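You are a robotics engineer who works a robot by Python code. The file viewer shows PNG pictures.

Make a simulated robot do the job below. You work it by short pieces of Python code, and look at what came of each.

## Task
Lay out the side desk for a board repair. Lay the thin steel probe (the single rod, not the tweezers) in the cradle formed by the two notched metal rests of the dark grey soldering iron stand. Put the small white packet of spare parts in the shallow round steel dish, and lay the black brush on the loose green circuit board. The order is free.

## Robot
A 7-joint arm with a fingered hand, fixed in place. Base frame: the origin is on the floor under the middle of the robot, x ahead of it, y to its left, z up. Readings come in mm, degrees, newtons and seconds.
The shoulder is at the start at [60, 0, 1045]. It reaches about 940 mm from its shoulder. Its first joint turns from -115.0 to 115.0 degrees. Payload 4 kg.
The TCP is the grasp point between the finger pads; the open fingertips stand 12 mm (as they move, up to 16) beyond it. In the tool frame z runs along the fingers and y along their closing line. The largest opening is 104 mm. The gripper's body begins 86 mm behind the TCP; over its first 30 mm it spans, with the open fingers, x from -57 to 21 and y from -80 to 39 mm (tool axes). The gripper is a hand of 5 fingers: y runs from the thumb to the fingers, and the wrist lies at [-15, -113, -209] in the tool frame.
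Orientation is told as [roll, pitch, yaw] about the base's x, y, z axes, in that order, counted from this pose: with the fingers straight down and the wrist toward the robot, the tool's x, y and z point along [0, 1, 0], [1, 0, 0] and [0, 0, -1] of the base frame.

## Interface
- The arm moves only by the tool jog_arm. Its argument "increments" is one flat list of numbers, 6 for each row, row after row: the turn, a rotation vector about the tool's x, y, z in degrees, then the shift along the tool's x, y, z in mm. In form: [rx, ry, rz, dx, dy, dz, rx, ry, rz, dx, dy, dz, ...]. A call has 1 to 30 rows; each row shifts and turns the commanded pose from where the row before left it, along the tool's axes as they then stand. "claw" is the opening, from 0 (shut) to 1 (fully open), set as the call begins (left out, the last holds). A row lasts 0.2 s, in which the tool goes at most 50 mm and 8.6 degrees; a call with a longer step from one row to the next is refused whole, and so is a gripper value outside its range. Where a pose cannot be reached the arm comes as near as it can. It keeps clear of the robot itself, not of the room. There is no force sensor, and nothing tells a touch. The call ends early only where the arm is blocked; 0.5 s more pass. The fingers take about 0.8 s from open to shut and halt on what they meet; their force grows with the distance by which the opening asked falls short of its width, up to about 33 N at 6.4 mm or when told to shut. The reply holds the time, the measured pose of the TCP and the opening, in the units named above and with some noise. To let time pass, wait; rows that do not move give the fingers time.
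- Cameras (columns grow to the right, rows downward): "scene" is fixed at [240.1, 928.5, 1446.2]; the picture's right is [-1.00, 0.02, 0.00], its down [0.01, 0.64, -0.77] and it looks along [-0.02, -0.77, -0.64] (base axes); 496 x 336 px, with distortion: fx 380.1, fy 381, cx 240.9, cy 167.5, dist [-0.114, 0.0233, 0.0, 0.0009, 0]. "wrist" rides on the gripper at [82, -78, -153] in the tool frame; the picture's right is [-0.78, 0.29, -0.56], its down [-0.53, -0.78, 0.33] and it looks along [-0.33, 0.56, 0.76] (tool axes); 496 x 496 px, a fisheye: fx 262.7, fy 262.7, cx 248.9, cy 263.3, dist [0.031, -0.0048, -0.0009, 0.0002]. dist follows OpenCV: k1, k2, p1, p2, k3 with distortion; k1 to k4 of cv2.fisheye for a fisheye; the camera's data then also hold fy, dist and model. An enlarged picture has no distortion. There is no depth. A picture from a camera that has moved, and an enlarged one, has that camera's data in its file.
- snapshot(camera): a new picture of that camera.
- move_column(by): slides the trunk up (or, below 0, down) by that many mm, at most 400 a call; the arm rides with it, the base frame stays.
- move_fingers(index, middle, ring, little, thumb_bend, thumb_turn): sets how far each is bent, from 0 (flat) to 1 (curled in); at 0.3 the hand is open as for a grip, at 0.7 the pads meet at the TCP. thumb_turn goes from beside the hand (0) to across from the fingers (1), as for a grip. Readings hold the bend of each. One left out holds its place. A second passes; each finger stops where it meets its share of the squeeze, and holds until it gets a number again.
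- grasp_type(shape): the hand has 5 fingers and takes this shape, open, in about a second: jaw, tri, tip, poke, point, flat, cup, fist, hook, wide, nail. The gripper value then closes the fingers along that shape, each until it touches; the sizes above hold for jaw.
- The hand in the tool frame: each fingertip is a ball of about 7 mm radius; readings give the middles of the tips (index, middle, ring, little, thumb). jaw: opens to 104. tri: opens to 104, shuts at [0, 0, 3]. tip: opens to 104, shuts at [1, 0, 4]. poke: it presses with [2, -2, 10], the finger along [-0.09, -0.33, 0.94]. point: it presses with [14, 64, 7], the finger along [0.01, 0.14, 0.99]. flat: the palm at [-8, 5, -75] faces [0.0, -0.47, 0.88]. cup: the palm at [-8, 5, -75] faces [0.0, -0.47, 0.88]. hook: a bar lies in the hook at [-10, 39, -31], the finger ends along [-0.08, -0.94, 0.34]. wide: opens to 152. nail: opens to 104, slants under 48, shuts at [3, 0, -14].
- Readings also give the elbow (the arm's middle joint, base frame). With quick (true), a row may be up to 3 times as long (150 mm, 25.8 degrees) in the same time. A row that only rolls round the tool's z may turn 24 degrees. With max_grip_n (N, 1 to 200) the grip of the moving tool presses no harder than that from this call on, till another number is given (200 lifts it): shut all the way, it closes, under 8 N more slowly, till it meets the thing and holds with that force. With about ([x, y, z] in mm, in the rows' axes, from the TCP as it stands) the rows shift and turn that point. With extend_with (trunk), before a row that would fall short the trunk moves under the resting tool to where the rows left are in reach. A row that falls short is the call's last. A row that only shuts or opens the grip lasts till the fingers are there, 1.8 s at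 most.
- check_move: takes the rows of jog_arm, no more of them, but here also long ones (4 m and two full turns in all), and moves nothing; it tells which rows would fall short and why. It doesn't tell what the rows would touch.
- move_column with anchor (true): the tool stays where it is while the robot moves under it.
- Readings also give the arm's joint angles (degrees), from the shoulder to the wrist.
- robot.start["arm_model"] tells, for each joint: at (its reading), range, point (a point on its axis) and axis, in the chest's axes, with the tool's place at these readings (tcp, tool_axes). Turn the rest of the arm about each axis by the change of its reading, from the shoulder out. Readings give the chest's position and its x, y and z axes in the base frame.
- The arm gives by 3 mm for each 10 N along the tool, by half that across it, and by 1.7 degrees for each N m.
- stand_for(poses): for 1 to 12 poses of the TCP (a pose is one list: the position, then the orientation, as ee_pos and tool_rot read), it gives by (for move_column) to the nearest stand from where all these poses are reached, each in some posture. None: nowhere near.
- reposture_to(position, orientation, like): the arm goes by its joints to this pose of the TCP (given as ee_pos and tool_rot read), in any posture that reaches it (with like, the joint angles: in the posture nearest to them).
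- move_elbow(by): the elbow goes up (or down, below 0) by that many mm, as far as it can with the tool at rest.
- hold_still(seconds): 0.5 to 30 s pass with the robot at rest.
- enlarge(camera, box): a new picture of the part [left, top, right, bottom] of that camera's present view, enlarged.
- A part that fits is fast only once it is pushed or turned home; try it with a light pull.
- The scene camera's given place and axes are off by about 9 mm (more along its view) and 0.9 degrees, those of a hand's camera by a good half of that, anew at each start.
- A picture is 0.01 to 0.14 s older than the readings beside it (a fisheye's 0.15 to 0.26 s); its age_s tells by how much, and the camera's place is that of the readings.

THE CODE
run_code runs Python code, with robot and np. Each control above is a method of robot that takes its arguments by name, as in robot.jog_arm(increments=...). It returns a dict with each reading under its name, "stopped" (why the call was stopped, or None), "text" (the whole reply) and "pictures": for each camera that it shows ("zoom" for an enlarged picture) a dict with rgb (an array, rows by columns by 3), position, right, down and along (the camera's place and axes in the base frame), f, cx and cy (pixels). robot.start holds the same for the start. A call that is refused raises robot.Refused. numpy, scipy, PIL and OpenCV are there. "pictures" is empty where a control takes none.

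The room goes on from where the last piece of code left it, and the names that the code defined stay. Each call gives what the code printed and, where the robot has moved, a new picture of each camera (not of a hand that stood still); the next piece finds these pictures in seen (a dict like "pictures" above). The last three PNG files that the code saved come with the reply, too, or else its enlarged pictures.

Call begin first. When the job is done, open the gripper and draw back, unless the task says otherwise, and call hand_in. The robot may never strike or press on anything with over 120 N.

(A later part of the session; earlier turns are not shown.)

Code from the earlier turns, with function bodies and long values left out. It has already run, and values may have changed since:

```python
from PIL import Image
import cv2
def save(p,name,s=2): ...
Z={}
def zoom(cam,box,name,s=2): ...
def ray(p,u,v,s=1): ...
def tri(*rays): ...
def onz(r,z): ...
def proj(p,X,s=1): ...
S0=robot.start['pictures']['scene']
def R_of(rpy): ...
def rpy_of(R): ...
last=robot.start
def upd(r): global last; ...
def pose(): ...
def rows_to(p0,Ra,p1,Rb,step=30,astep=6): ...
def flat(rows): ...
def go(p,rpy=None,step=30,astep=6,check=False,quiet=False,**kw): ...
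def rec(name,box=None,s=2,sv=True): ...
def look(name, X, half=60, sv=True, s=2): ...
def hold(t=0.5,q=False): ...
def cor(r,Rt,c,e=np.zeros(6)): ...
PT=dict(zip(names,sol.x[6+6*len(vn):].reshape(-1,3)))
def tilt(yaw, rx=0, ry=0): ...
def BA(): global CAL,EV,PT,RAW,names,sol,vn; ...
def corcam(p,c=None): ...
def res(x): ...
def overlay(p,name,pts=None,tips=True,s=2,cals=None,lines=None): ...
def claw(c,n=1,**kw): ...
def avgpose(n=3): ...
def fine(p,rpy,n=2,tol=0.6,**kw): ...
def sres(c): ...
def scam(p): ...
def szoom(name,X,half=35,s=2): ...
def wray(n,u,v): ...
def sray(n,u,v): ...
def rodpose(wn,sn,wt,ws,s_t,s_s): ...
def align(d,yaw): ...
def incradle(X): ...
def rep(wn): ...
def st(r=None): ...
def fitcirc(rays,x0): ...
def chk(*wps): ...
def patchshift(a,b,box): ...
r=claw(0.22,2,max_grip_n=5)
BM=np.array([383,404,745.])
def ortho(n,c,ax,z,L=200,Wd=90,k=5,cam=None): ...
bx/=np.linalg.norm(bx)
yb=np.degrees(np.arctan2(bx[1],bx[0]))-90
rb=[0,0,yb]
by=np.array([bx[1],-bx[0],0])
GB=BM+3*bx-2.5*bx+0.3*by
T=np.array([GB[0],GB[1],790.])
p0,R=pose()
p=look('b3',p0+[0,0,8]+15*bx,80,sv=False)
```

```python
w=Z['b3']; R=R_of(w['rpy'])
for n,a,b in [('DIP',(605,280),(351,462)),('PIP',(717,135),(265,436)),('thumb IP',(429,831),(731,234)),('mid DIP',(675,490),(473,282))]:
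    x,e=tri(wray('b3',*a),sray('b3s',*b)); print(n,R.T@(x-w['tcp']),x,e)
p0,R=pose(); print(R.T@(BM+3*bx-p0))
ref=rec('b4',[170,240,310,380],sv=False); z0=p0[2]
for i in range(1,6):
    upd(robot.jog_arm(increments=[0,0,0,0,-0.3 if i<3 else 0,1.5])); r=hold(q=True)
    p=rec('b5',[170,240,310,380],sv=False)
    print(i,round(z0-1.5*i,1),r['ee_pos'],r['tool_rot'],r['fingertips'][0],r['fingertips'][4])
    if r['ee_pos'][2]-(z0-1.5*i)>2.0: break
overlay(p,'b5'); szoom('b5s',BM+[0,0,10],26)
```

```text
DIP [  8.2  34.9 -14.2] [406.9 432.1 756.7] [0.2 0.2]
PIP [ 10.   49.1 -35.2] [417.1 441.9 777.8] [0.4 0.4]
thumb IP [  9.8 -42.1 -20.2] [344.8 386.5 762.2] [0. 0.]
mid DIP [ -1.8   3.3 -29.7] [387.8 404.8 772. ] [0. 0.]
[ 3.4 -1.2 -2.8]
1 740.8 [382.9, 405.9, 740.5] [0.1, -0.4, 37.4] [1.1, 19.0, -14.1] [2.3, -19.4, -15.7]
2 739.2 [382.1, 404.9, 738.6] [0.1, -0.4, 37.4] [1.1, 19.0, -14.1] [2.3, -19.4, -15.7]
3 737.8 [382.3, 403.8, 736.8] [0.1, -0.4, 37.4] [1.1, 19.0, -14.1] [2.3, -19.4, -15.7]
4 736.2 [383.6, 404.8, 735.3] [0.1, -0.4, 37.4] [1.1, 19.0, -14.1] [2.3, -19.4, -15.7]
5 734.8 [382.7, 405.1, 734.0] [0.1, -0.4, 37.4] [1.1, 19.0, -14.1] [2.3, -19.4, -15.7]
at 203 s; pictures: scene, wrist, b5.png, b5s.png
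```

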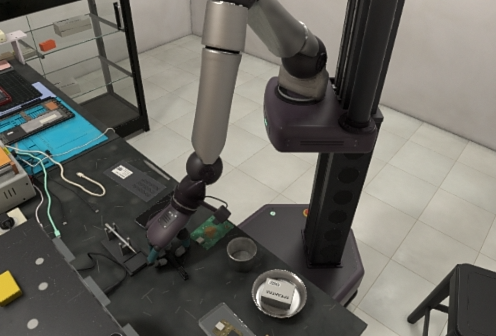

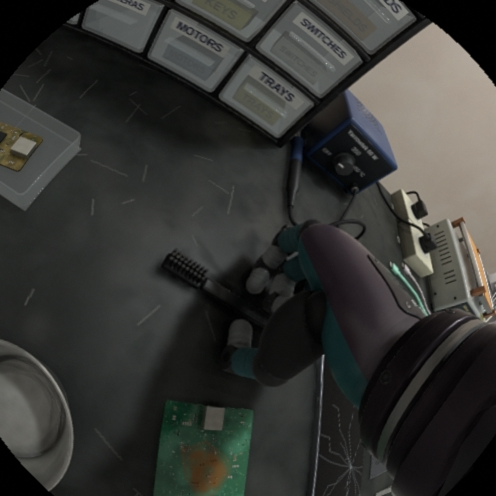

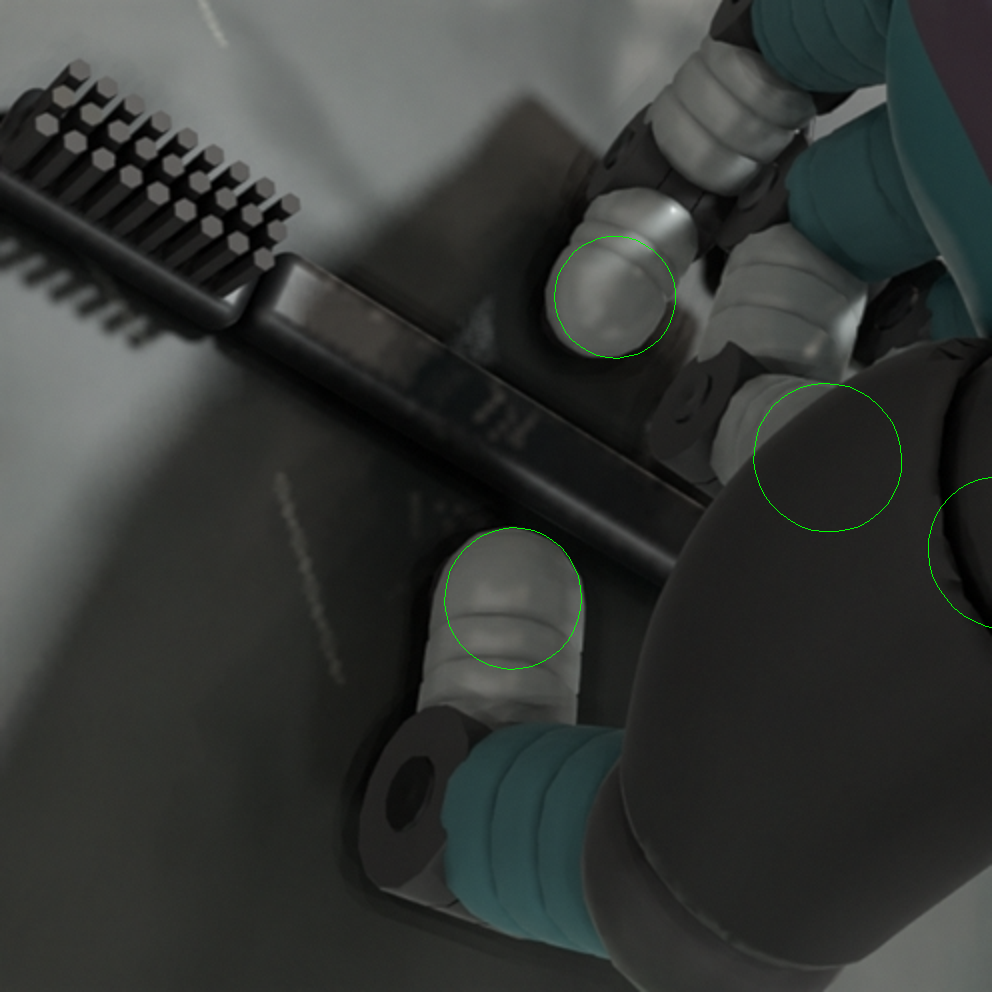

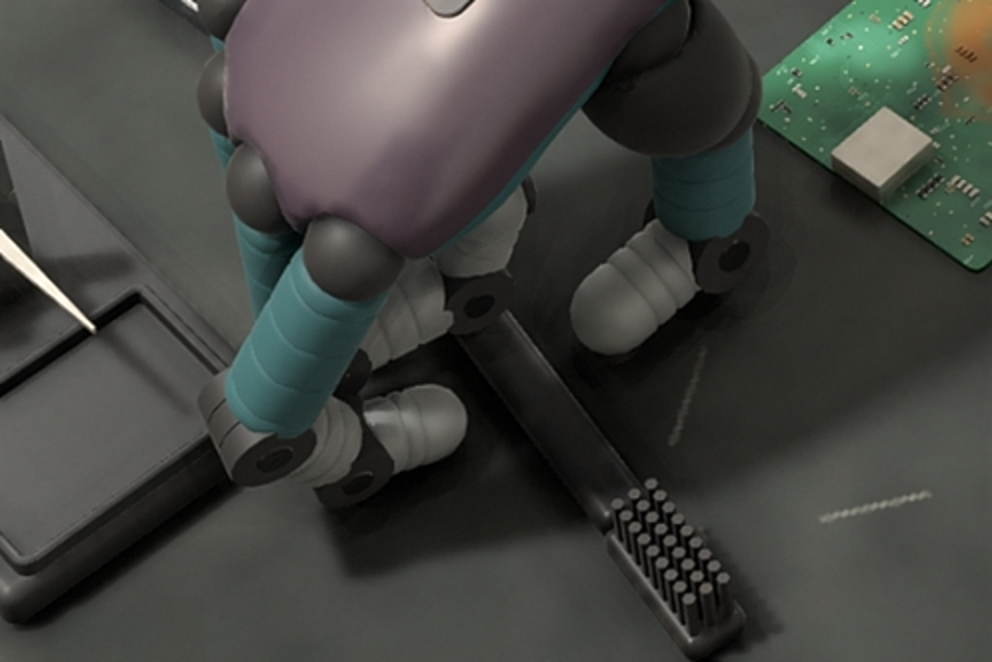

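```python
upd(robot.jog_arm(increments=[-2.5,0,0,0,0,0, 0,0,0,0,0,1.5],about=[0,0,-14])); r=hold(); print(r['fingertips'])
r=claw(0.0,4,max_grip_n=5); r=hold(); print(r['opening'],r['fingertips'])
p=rec('b6',[150,230,310,390],sv=False); overlay(p,'b6')
p0,R=pose(); go(p0+[0,0,16],step=6); r=hold(); print(r['opening'],r['fingertips'])
p=rec('b7',[150,230,310,390],sv=False); overlay(p,'b7'); szoom('b7s',BM+[0,0,10],36)
```

```text
t 204.0 pos [382.8 404.8 733.9] rot [-0.2 -2.6 37.4] open 23.5 stopped None J [-45.5, 51.3, 9.7, 108.7, 38.6, -24.3, -30.0]
[[1.1, 19.0, -14.1], [-8.7, -4.1, -46.8], [-24.6, -7.7, -55.4], [-35.6, -8.0, -62.8], [2.1, -19.5, -14.9]]
t 206.4 pos [382.9 404.8 733.7] rot [-0.2 -2.6 37.4] open 5.2 stopped None J [-45.4, 51.4, 9.7, 108.7, 38.5, -24.4, -29.9]
5.2 [[3.5, 7.1, -13.7], [-7.9, -3.0, -56.2], [-25.2, -5.9, -63.0], [-35.3, -7.8, -69.8], [3.0, -13.8, -14.7]]
t 207.5 pos [383.1 405.9 748.3] rot [-0.2 -2.6 37.5] open 5.2 stopped None J [-46.4, 48.9, 8.6, 109.4, 40.4, -22.6, -31.1]
t 208.0 pos [383.2 405.9 748.5] rot [-0.2 -2.6 37.4] open 5.2 stopped None J [-46.4, 48.8, 8.6, 109.4, 40.4, -22.6, -31.1]
5.2 [[4.4, 7.0, -12.5], [-7.9, -3.0, -56.5], [-25.5, -6.2, -64.0], [-36.9, -6.6, -68.8], [3.0, -13.8, -14.7]]
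at 208 s; pictures: scene, wrist, b6.png, b7.png, b7s.png
```

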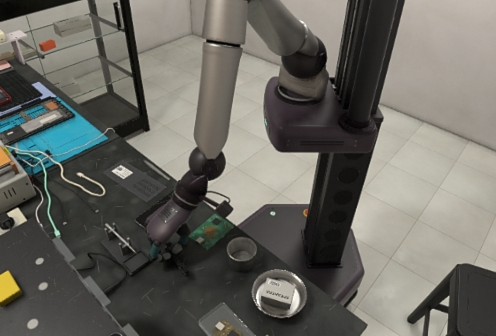

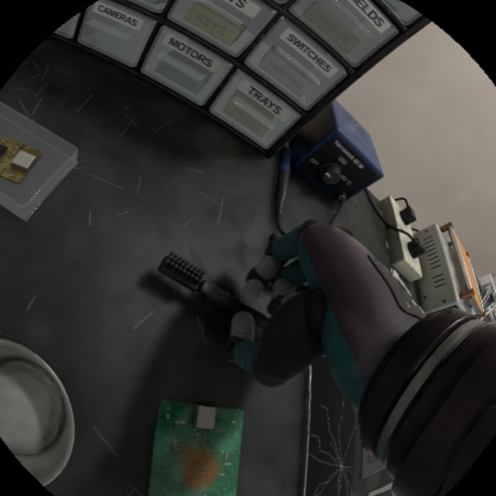

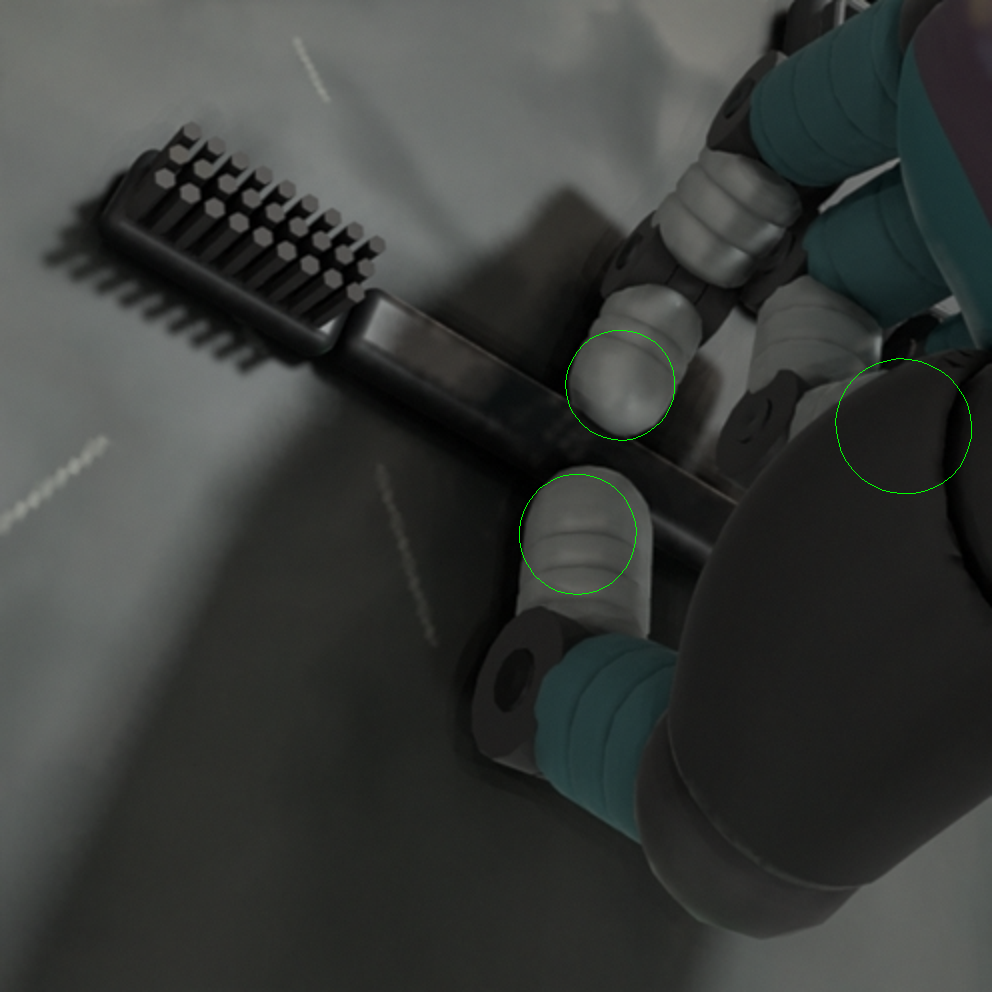

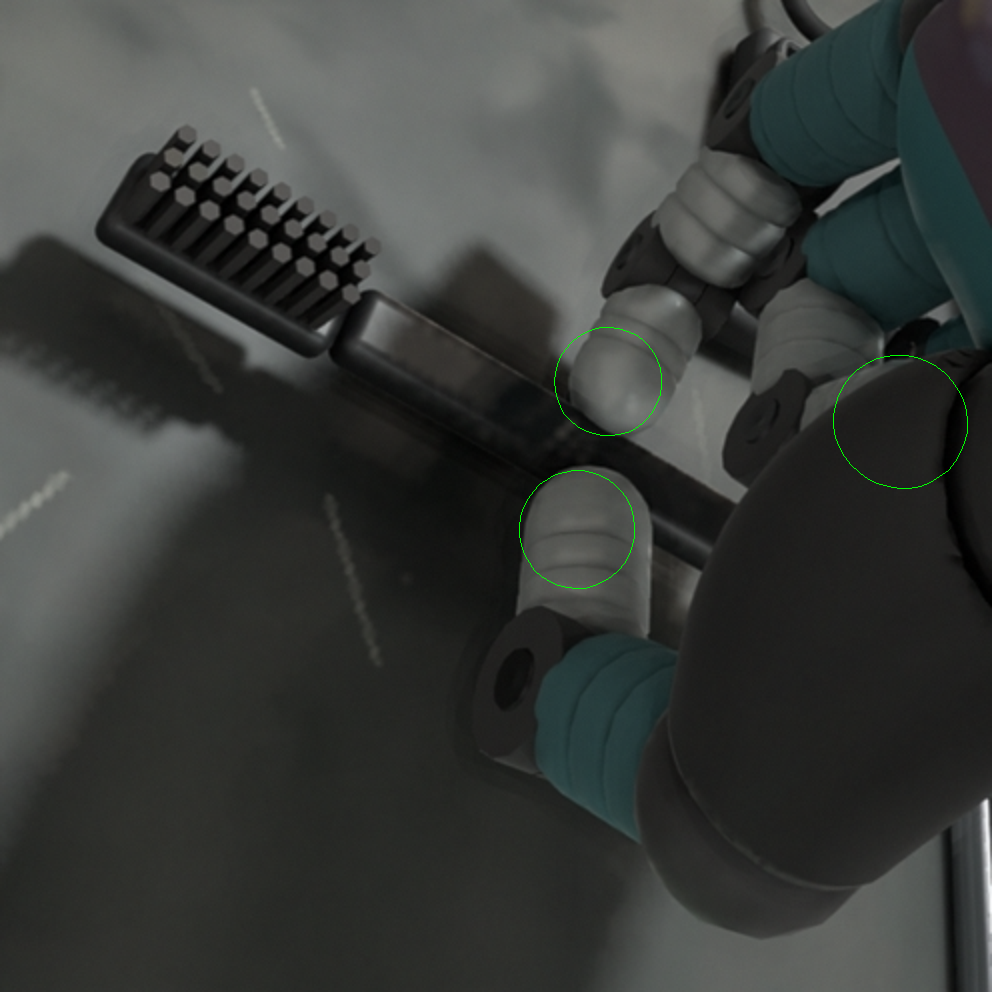

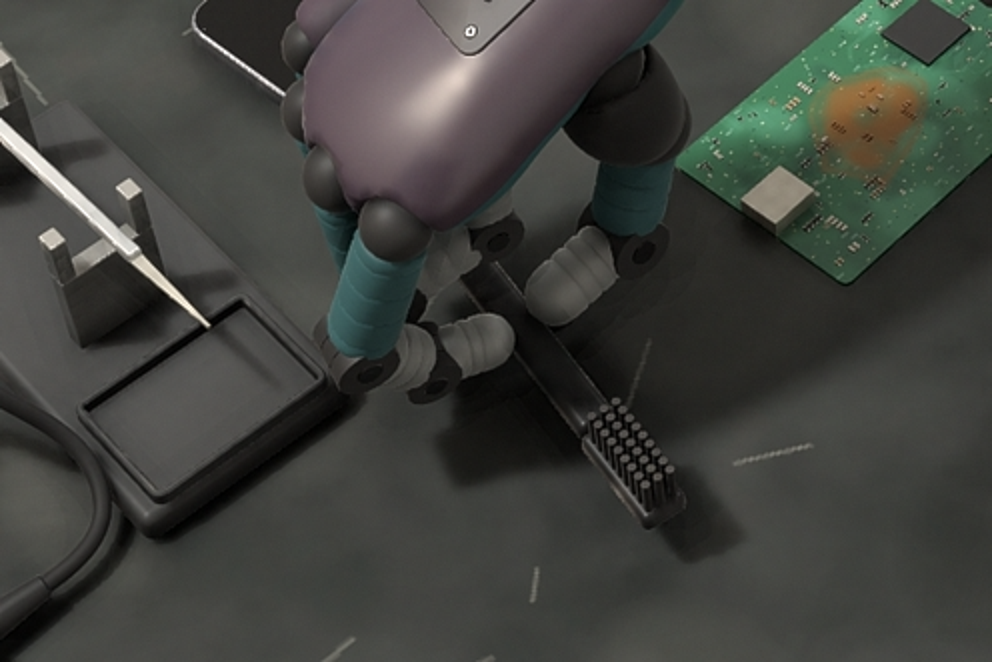

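```python
BC=(PT['P1']+PT['P2']+PT['P3']+PT['P4'])/4; print(BC)
rl=[0,-2.6,94]; Rl=R_of(rl); lx=R_of([0,0,94])[:,0]; ly=R_of([0,0,94])[:,1]
pin=np.array([3.3,-3.3,-10.5])   # brush axis at the pinch, tool frame
tgt=BC+4*ly+2*lx
T=np.array([tgt[0],tgt[1],742.5+3.5+22])-Rl@pin
p0,R=pose()
chk((p0+[0,0,12],[0,-2.6,37.4]),(T+[0,0,4],rl),(T-[0,0,22],rl))
go(p0+[0,0,12],step=6)
go(T+[0,0,4],rl,step=10,astep=3); r=hold(); print(r['opening'],r['fingertips'])
p=rec('b8',[130,220,330,420]); szoom('b8s',BC+[0,0,15],36)
```

```text
[295.1 322.7 742.5]
5 every row is in reach
fingertips at the last pose, as now bent (base frame): [[292.0, 335.0, 749.0], [304.0, 324.0, 792.0], [322.0, 322.0, 799.0], [334.0, 323.0, 804.0], [294.0, 314.0, 750.0]]
t 208.9 pos [382.6 405.3 761.5] rot [-0.1 -2.6 37.4] open 5.2 stopped None J [-47.3, 46.7, 7.6, 110.0, 42.1, -21.0, -32.0]
t 213.1 pos [297.2 330.5 761.7] rot [-0.3 -2.4 94.4] open 5.2 stopped None J [0.1, 55.1, 44.6, 121.6, -26.1, -3.4, -43.9]
t 213.6 pos [297.3 330.6 761.6] rot [-0.2 -2.4 94.3] open 5.2 stopped None J [0.2, 55.2, 44.7, 121.5, -26.1, -3.3, -43.9]
5.2 [[4.4, 7.0, -12.5], [-7.9, -3.0, -56.5], [-25.5, -6.2, -64.0], [-36.9, -6.6, -68.8], [3.0, -13.8, -14.7]]
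at 214 s; pictures: scene, wrist, b8.png, b8s.png
```

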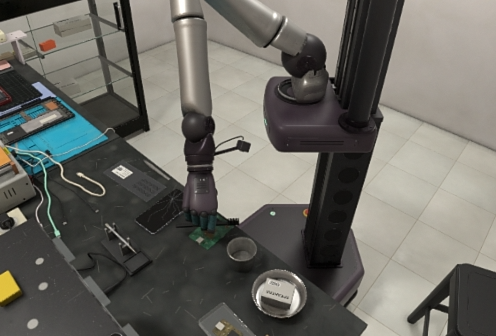

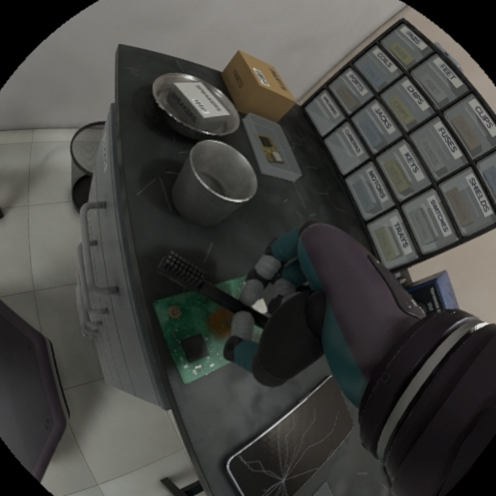

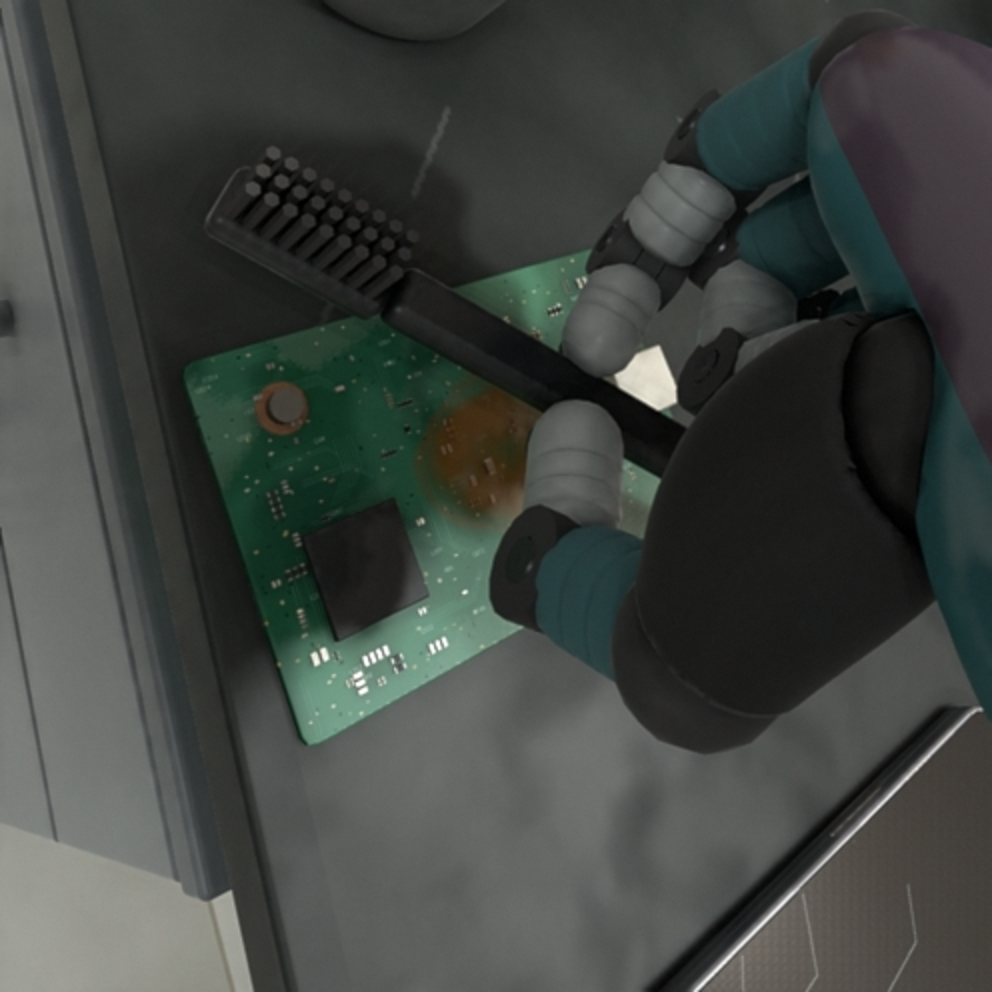

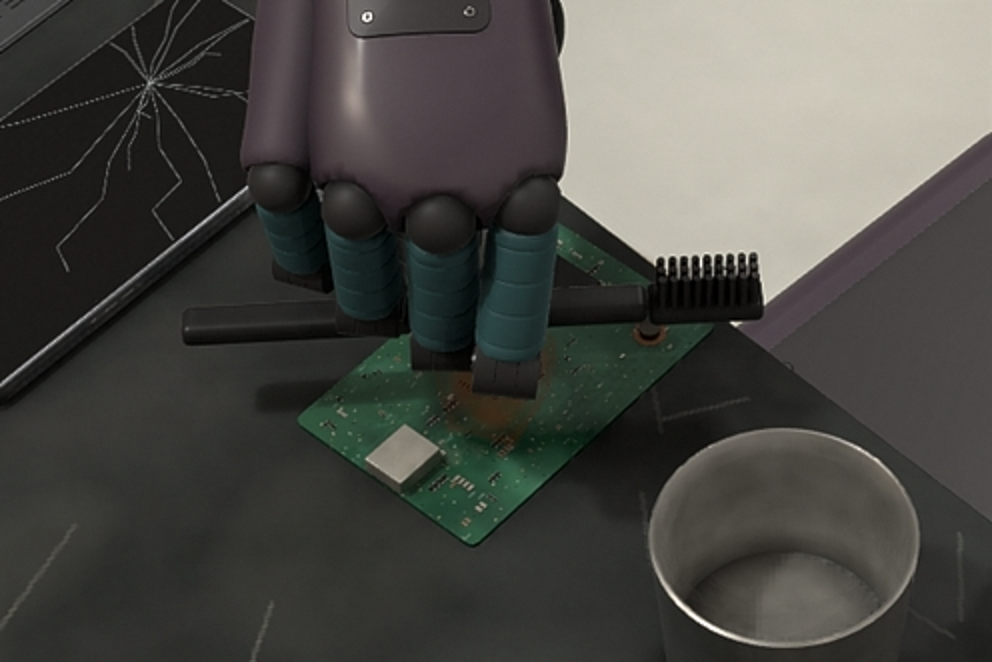

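```python
pts=[tri(wray('b8',*a),sray('b8s',*b)) for a,b in [((273,153),(756,277)),((253,189),(753,256)),((412,237),(662,281)),((395,272),(659,260))]]
for x in pts: print(*x)
w=Z['b8']; R=R_of(w['rpy']); print([R.T@(x[0]-w['tcp']) for x in pts])
print('end top', onz(sray('b8s',184,319),775.5), 'btn',onz(wray('b8',287,405),744.5),PT['btn'])
p0,R=pose(); T2=T.copy(); T2[2]=T[2]-17
go(T2,rl,step=5); avgpose(2); st()
p=rec('b9',[130,220,330,420]); szoom('b9s',BC+[0,0,5],30)
```

```text
[230.  325.5 782.3] [0.3 0.3]
[230.7 318.5 782.6] [0.3 0.3]
[254.  327.3 782.7] [0.3 0.3]
[254.7 320.4 783. ] [0.6 0.6]
[array([ 67.4,   0.8, -20.9]), array([ 67.2,  -6.2, -21.5]), array([ 43.3,   0.8, -21.3]), array([ 43.2,  -6.1, -21.8])]
end top [376.4 333.6 775.5] btn [257.9 309.5 744.5] [258.1 309.9 744.4]
t 214.9 pos [295.4 328.8 739.8] rot [ 0.  -2.4 93.8] open 5.2 stopped None J [-1.8, 57.9, 41.6, 120.9, -26.6, -6.2, -44.6]
t 215.9 pos [295.3 328.8 739.8] rot [-0.1 -2.4 93.8] open 5.2 stopped None J [-1.8, 57.9, 41.5, 120.9, -26.6, -6.3, -44.6]
at 216 s; pictures: scene, wrist, b9.png, b9s.png
```

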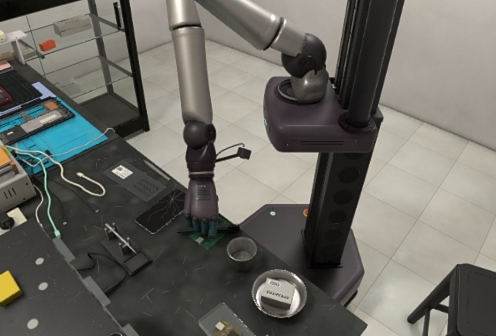

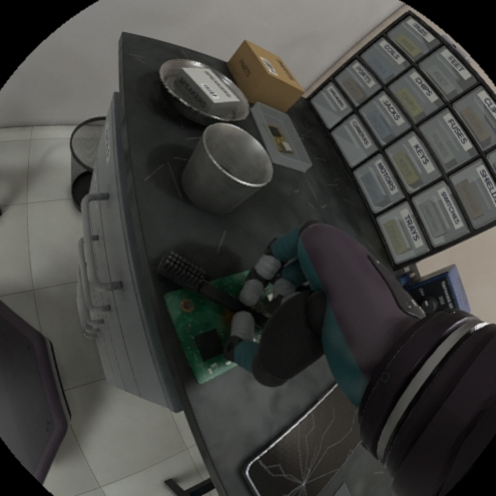

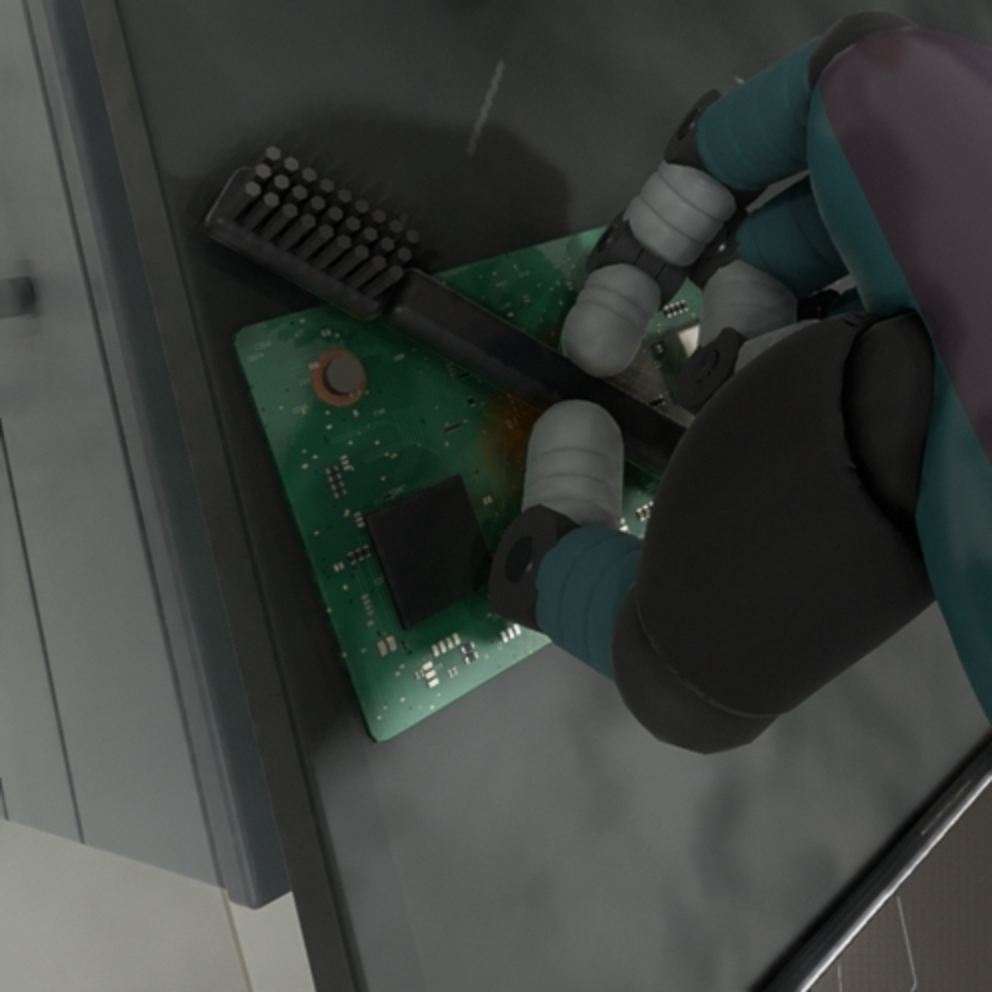

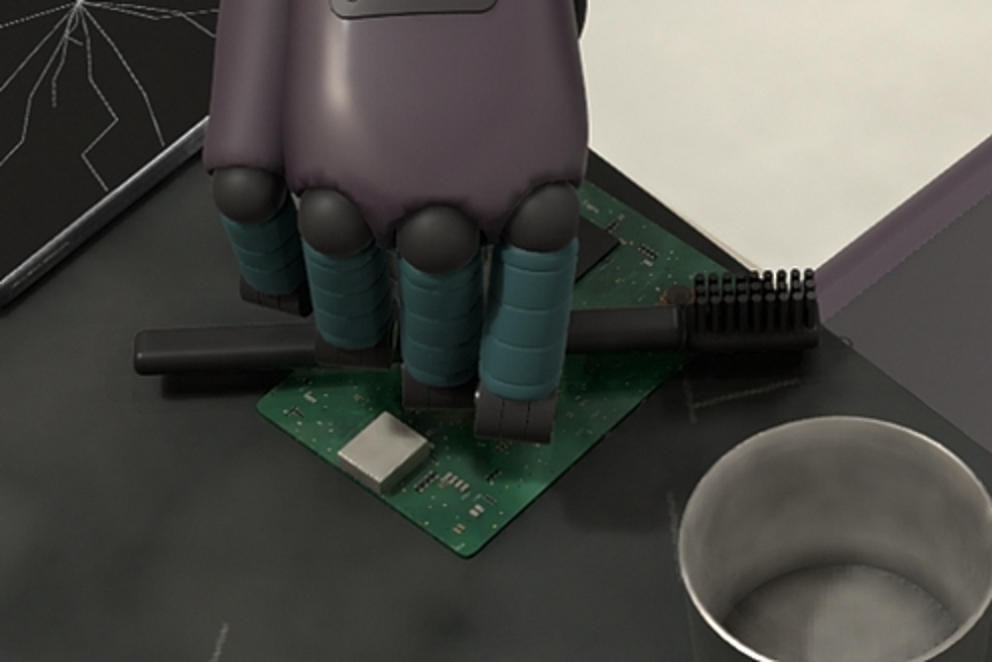

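```python
p0,R=pose(); go(p0+[0.7,1.0,-2.0],step=1.2); hold()
r=claw(0.18,3); print(r['opening'],r['fingertips']); hold()
p=rec('b10',[130,220,330,420])
p0,R=pose(); go(p0+[0,0,28],step=6); go(p0+[0,0,100],[0,0,90],step=18); hold()
look('b11',BC,90); szoom('b11s',BC,30)
```

```text
t 216.7 pos [296.3 331.1 737.2] rot [-0.1 -2.4 93.8] open 4.3 stopped None J [-2.2, 58.3, 41.3, 120.6, -26.6, -6.4, -44.7]
t 217.2 pos [296.4 331.  737.1] rot [-0.1 -2.4 93.8] open 4.3 stopped None J [-2.2, 58.3, 41.3, 120.5, -26.6, -6.4, -44.7]
18.4 [[2.9, 17.3, -14.0], [-8.7, -2.5, -47.6], [-25.3, -6.5, -56.2], [-37.0, -7.9, -61.7], [3.0, -17.2, -15.0]]
t 219.6 pos [296.4 331.  737.1] rot [-0.1 -2.4 93.8] open 18.4 stopped None J [-2.2, 58.3, 41.3, 120.5, -26.6, -6.4, -44.7]
t 220.9 pos [296.3 328.8 765.9] rot [-0.1 -2.4 93.8] open 18.4 stopped None J [0.4, 54.3, 44.9, 122.0, -25.8, -3.1, -43.3]
t 222.3 pos [297.7 331.8 837.4] rot [ 0.  -0.3 90.1] open 18.4 stopped None J [4.0, 41.5, 53.1, 123.4, -19.5, 5.6, -36.8]
t 222.8 pos [297.8 331.8 837.5] rot [ 0.  -0.3 90.1] open 18.4 stopped None J [4.0, 41.5, 53.1, 123.4, -19.6, 5.6, -36.8]
at 223 s; pictures: scene, wrist, b10.png, b11.png, b11s.png
```

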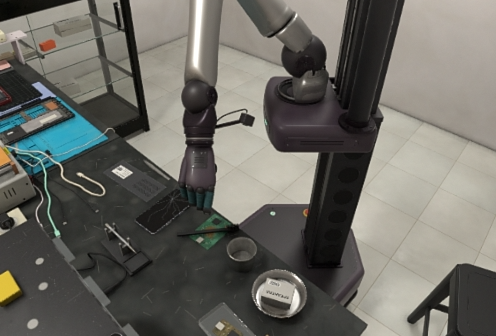

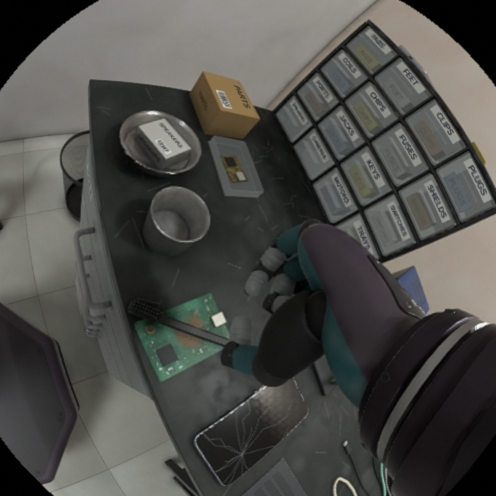

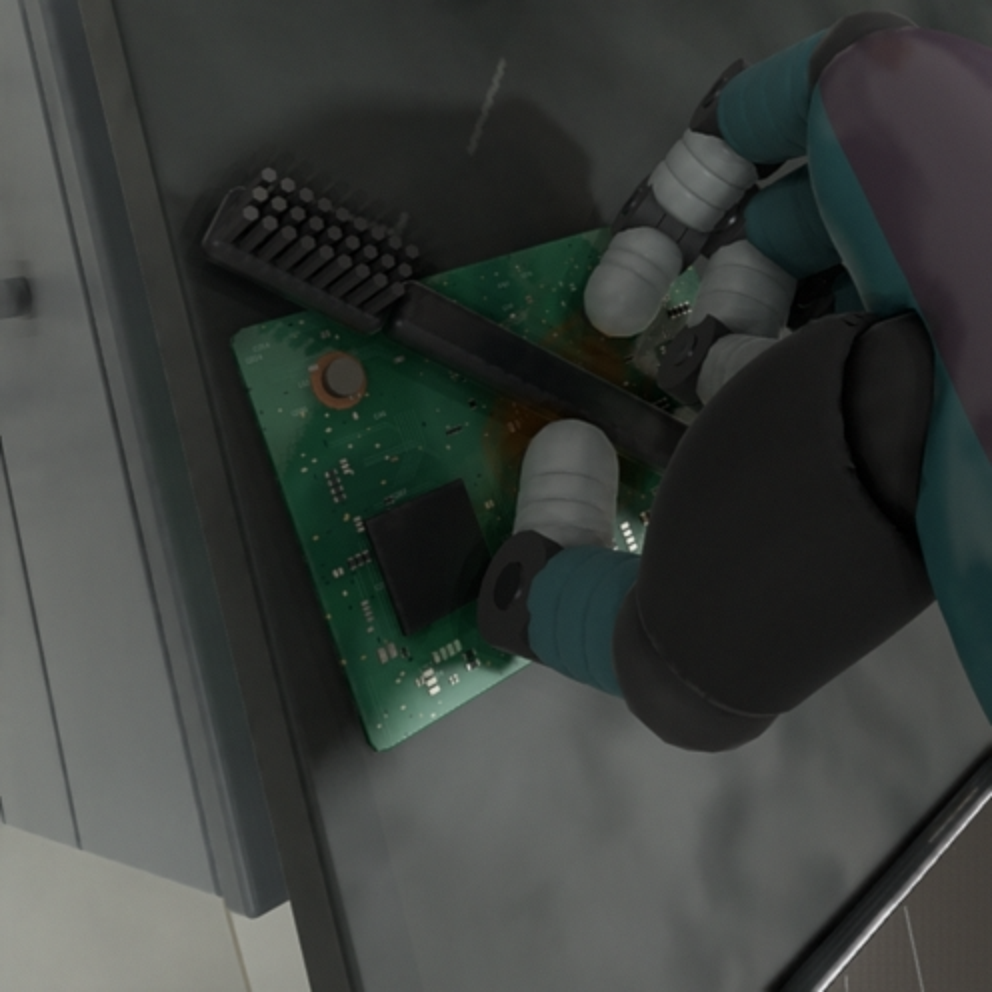

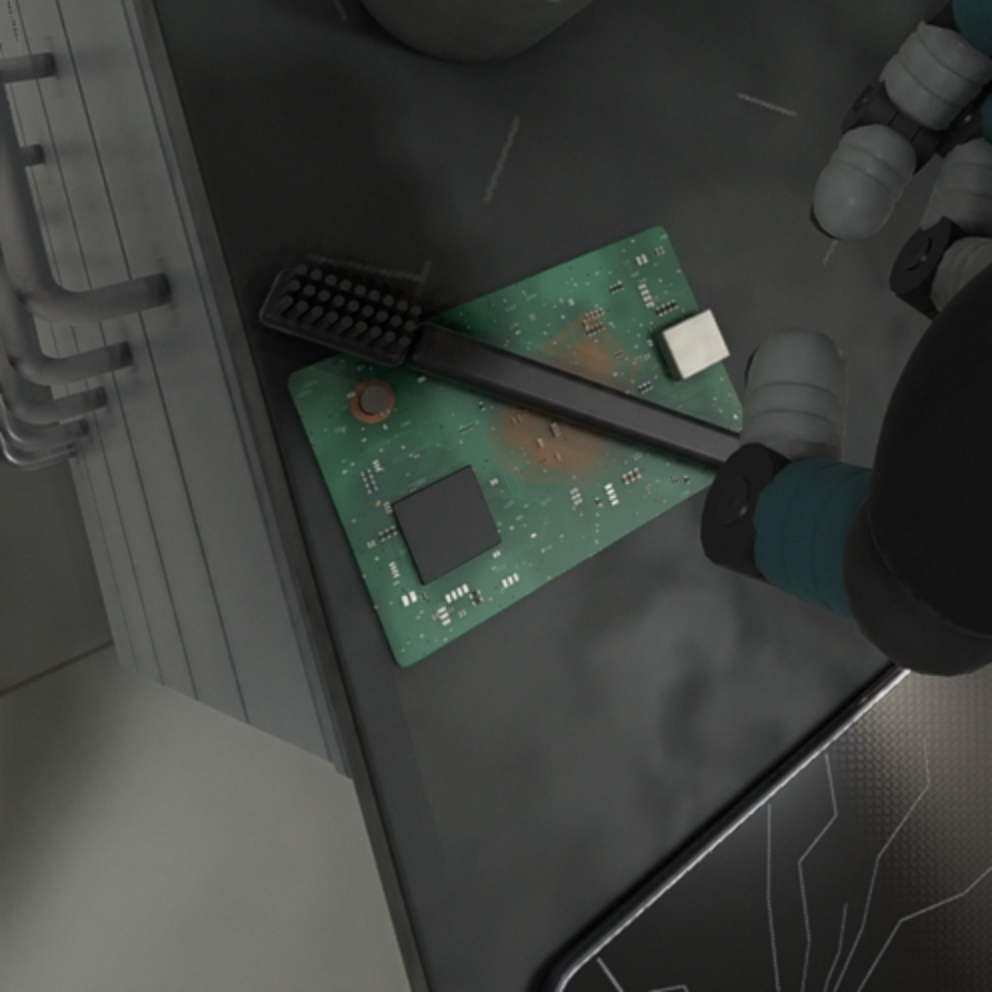

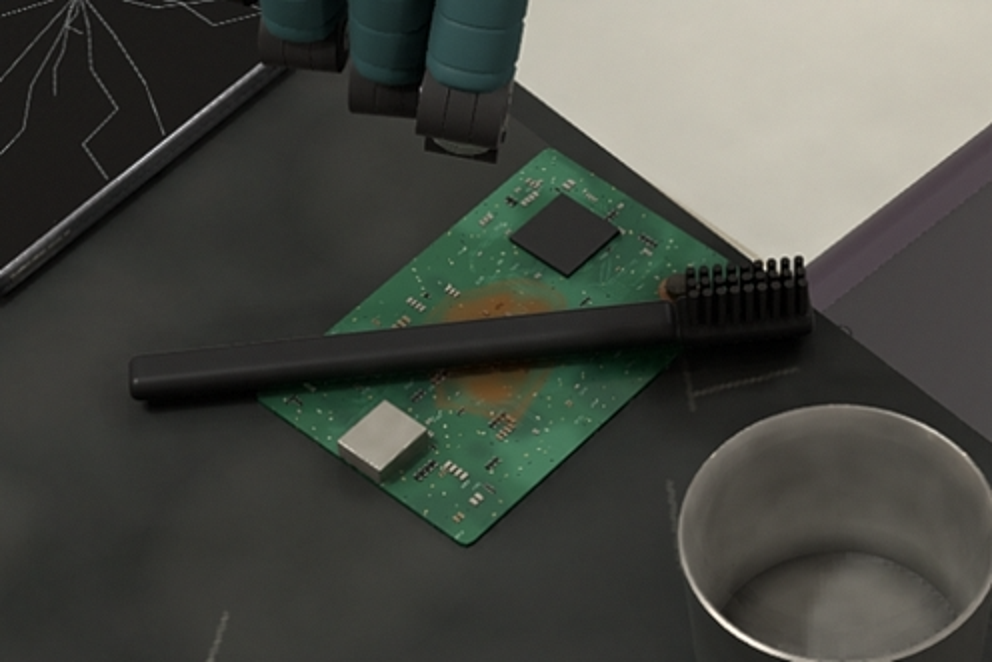

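```python
p0,R=pose(); go(p0+[40,-30,110],[0,0,70],step=25)
go([450,120,1010],[0,0,44],step=30)
upd(robot.grasp_type(shape='jaw')); claw(1.0,2); hold(4)
zoom('scene',[70,125,330,336],'e1')
look('e2',[420,350,750],85)
szoom('e3',[504,374,777],28)
a=S0['rgb'].astype(int); b=robot.snapshot(camera='scene')['pictures']['scene']['rgb'].astype(int)
```

```text
t 224.3 pos [338.  302.8 947.3] rot [ 0.2  0.  70. ] open 18.4 stopped None J [24.2, 21.5, 70.0, 122.8, -5.6, 16.7, -26.6]
t 226.4 pos [ 449.2  118.7 1009.7] rot [ 0.4  0.  44. ] open 18.4 stopped None J [71.7, 19.6, 88.0, 117.4, 0.0, 29.9, -33.3]
t 232.1 pos [ 449.1  118.8 1009.5] rot [ 0.3  0.  43.9] open 102.1 stopped None J [71.6, 19.5, 88.0, 117.5, 0.0, 29.9, -33.3]
at 232 s; pictures: scene, wrist, e1.png, e2.png, e3.png
```

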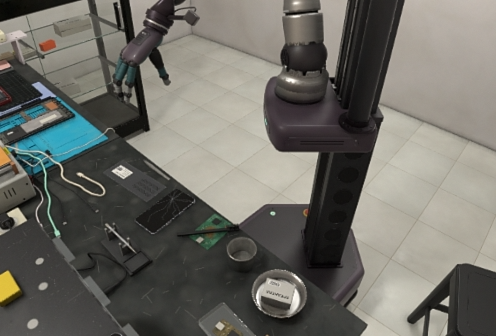

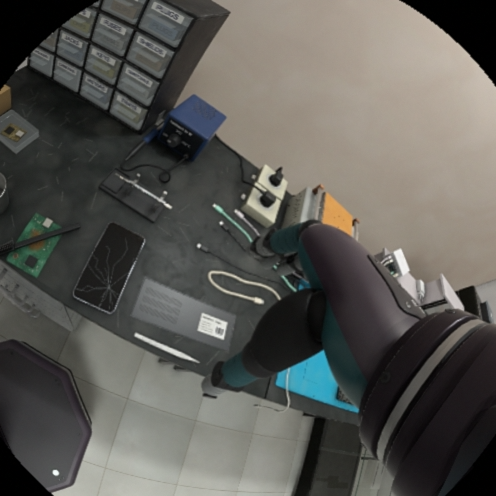

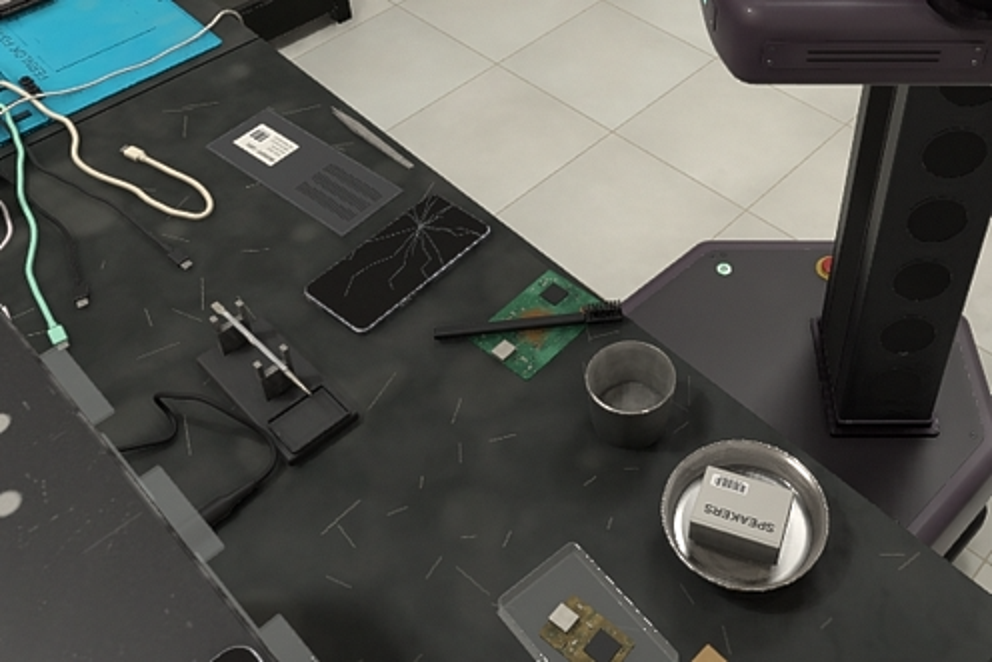

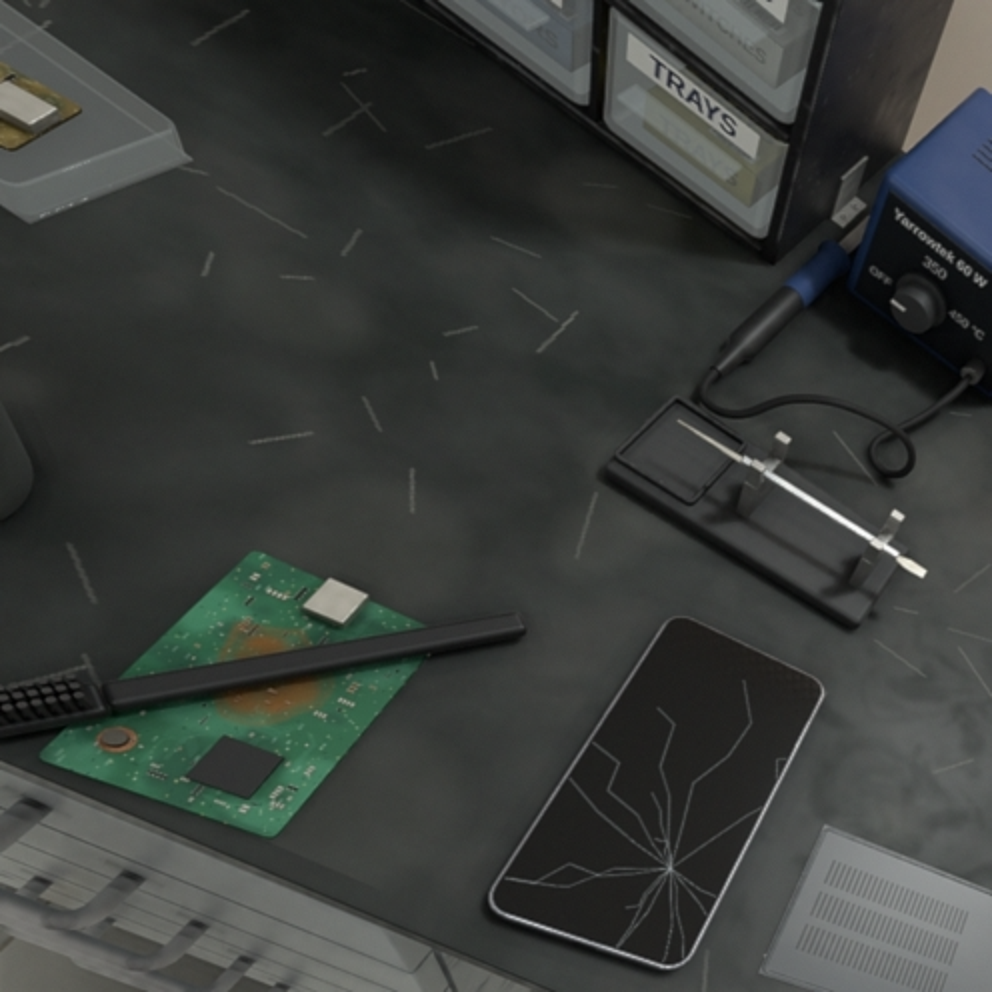

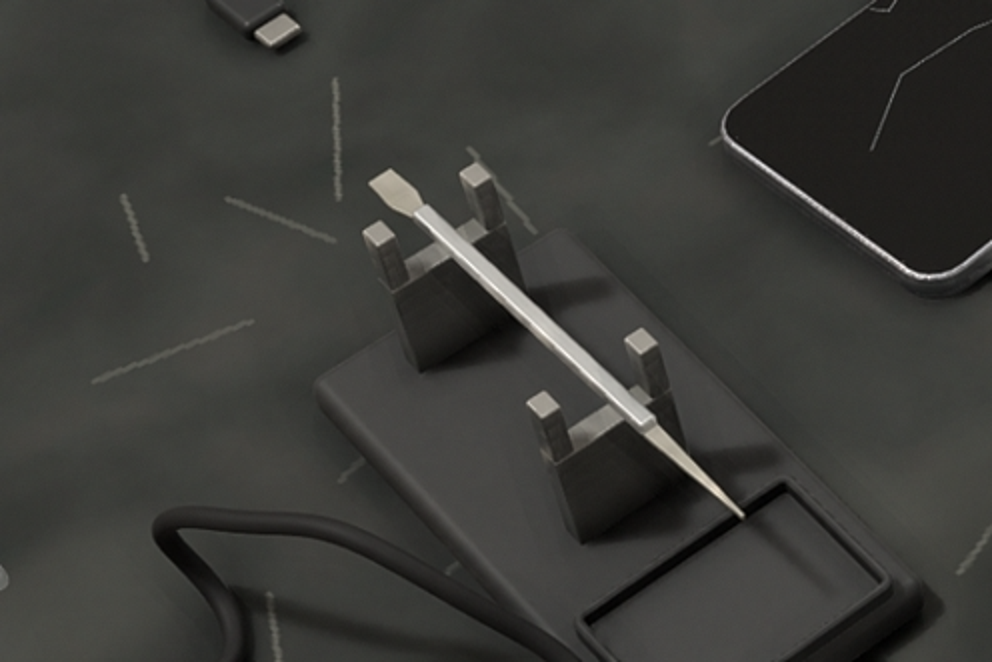

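```python
im=np.vstack([a[100:,:380],b[100:,:380]]).astype(np.uint8); save(im,'cmp.png',2.4)
szoom('e4',[150,507,765],34)
```

```text
at 232 s; pictures: cmp.png, e4.png
```

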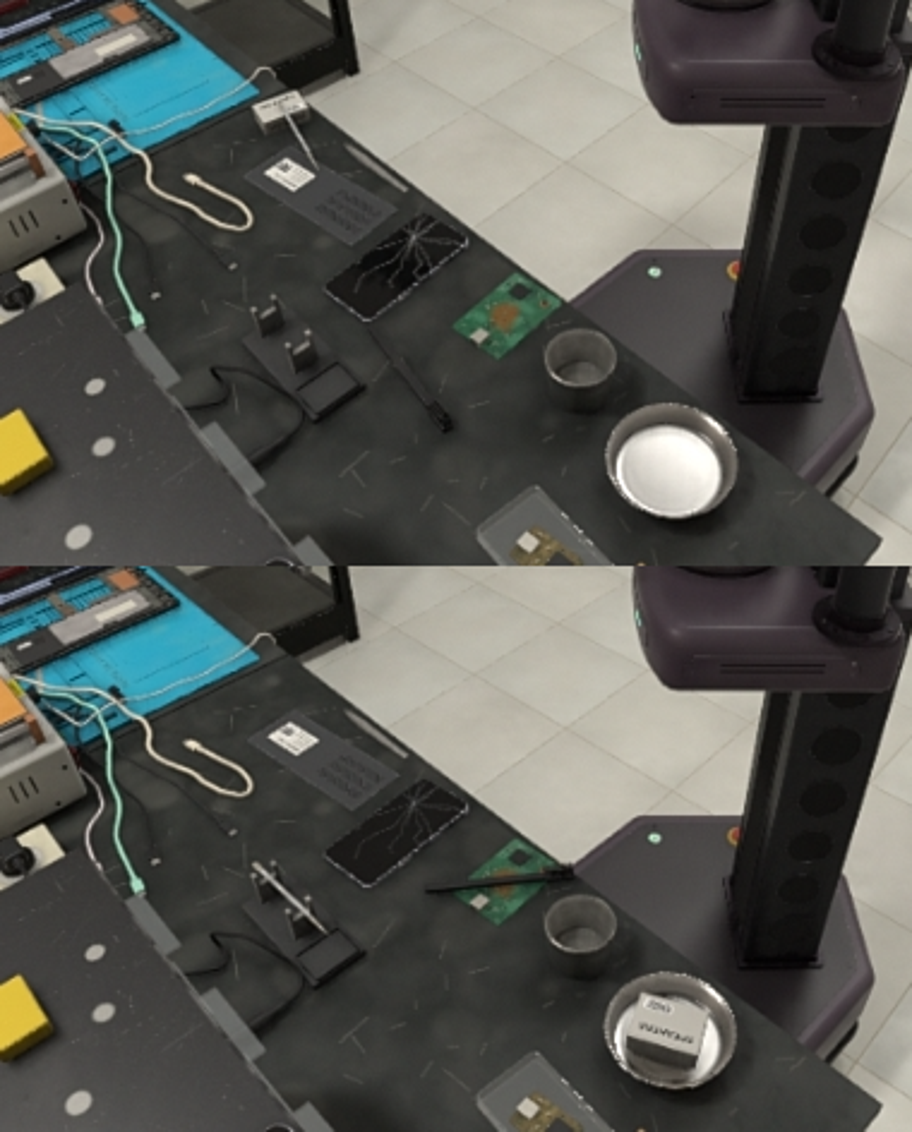

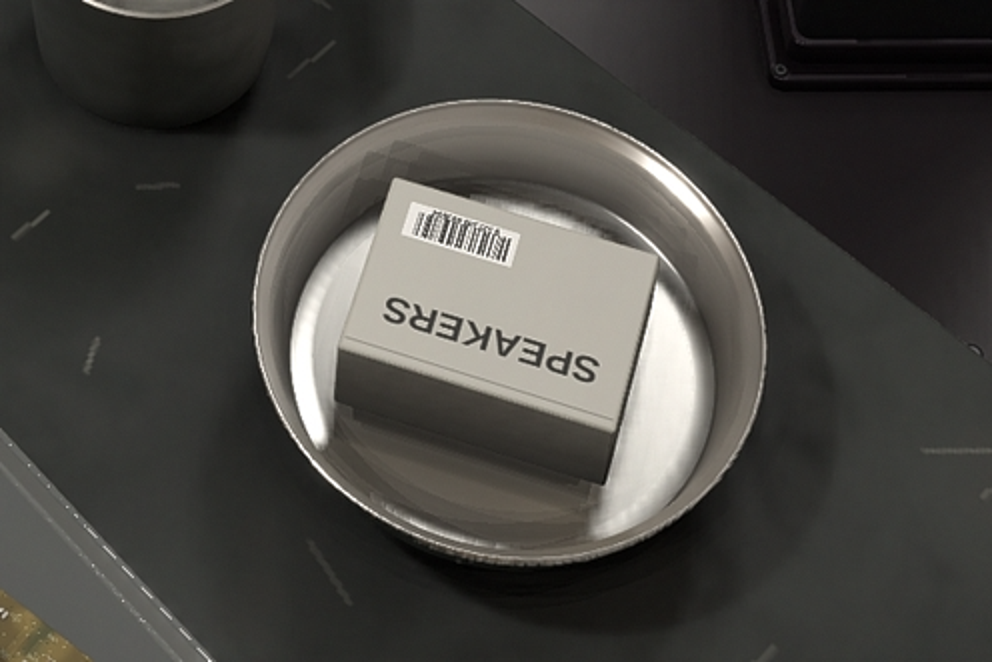

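Request:
hand_in()

```text
Handed in.
```

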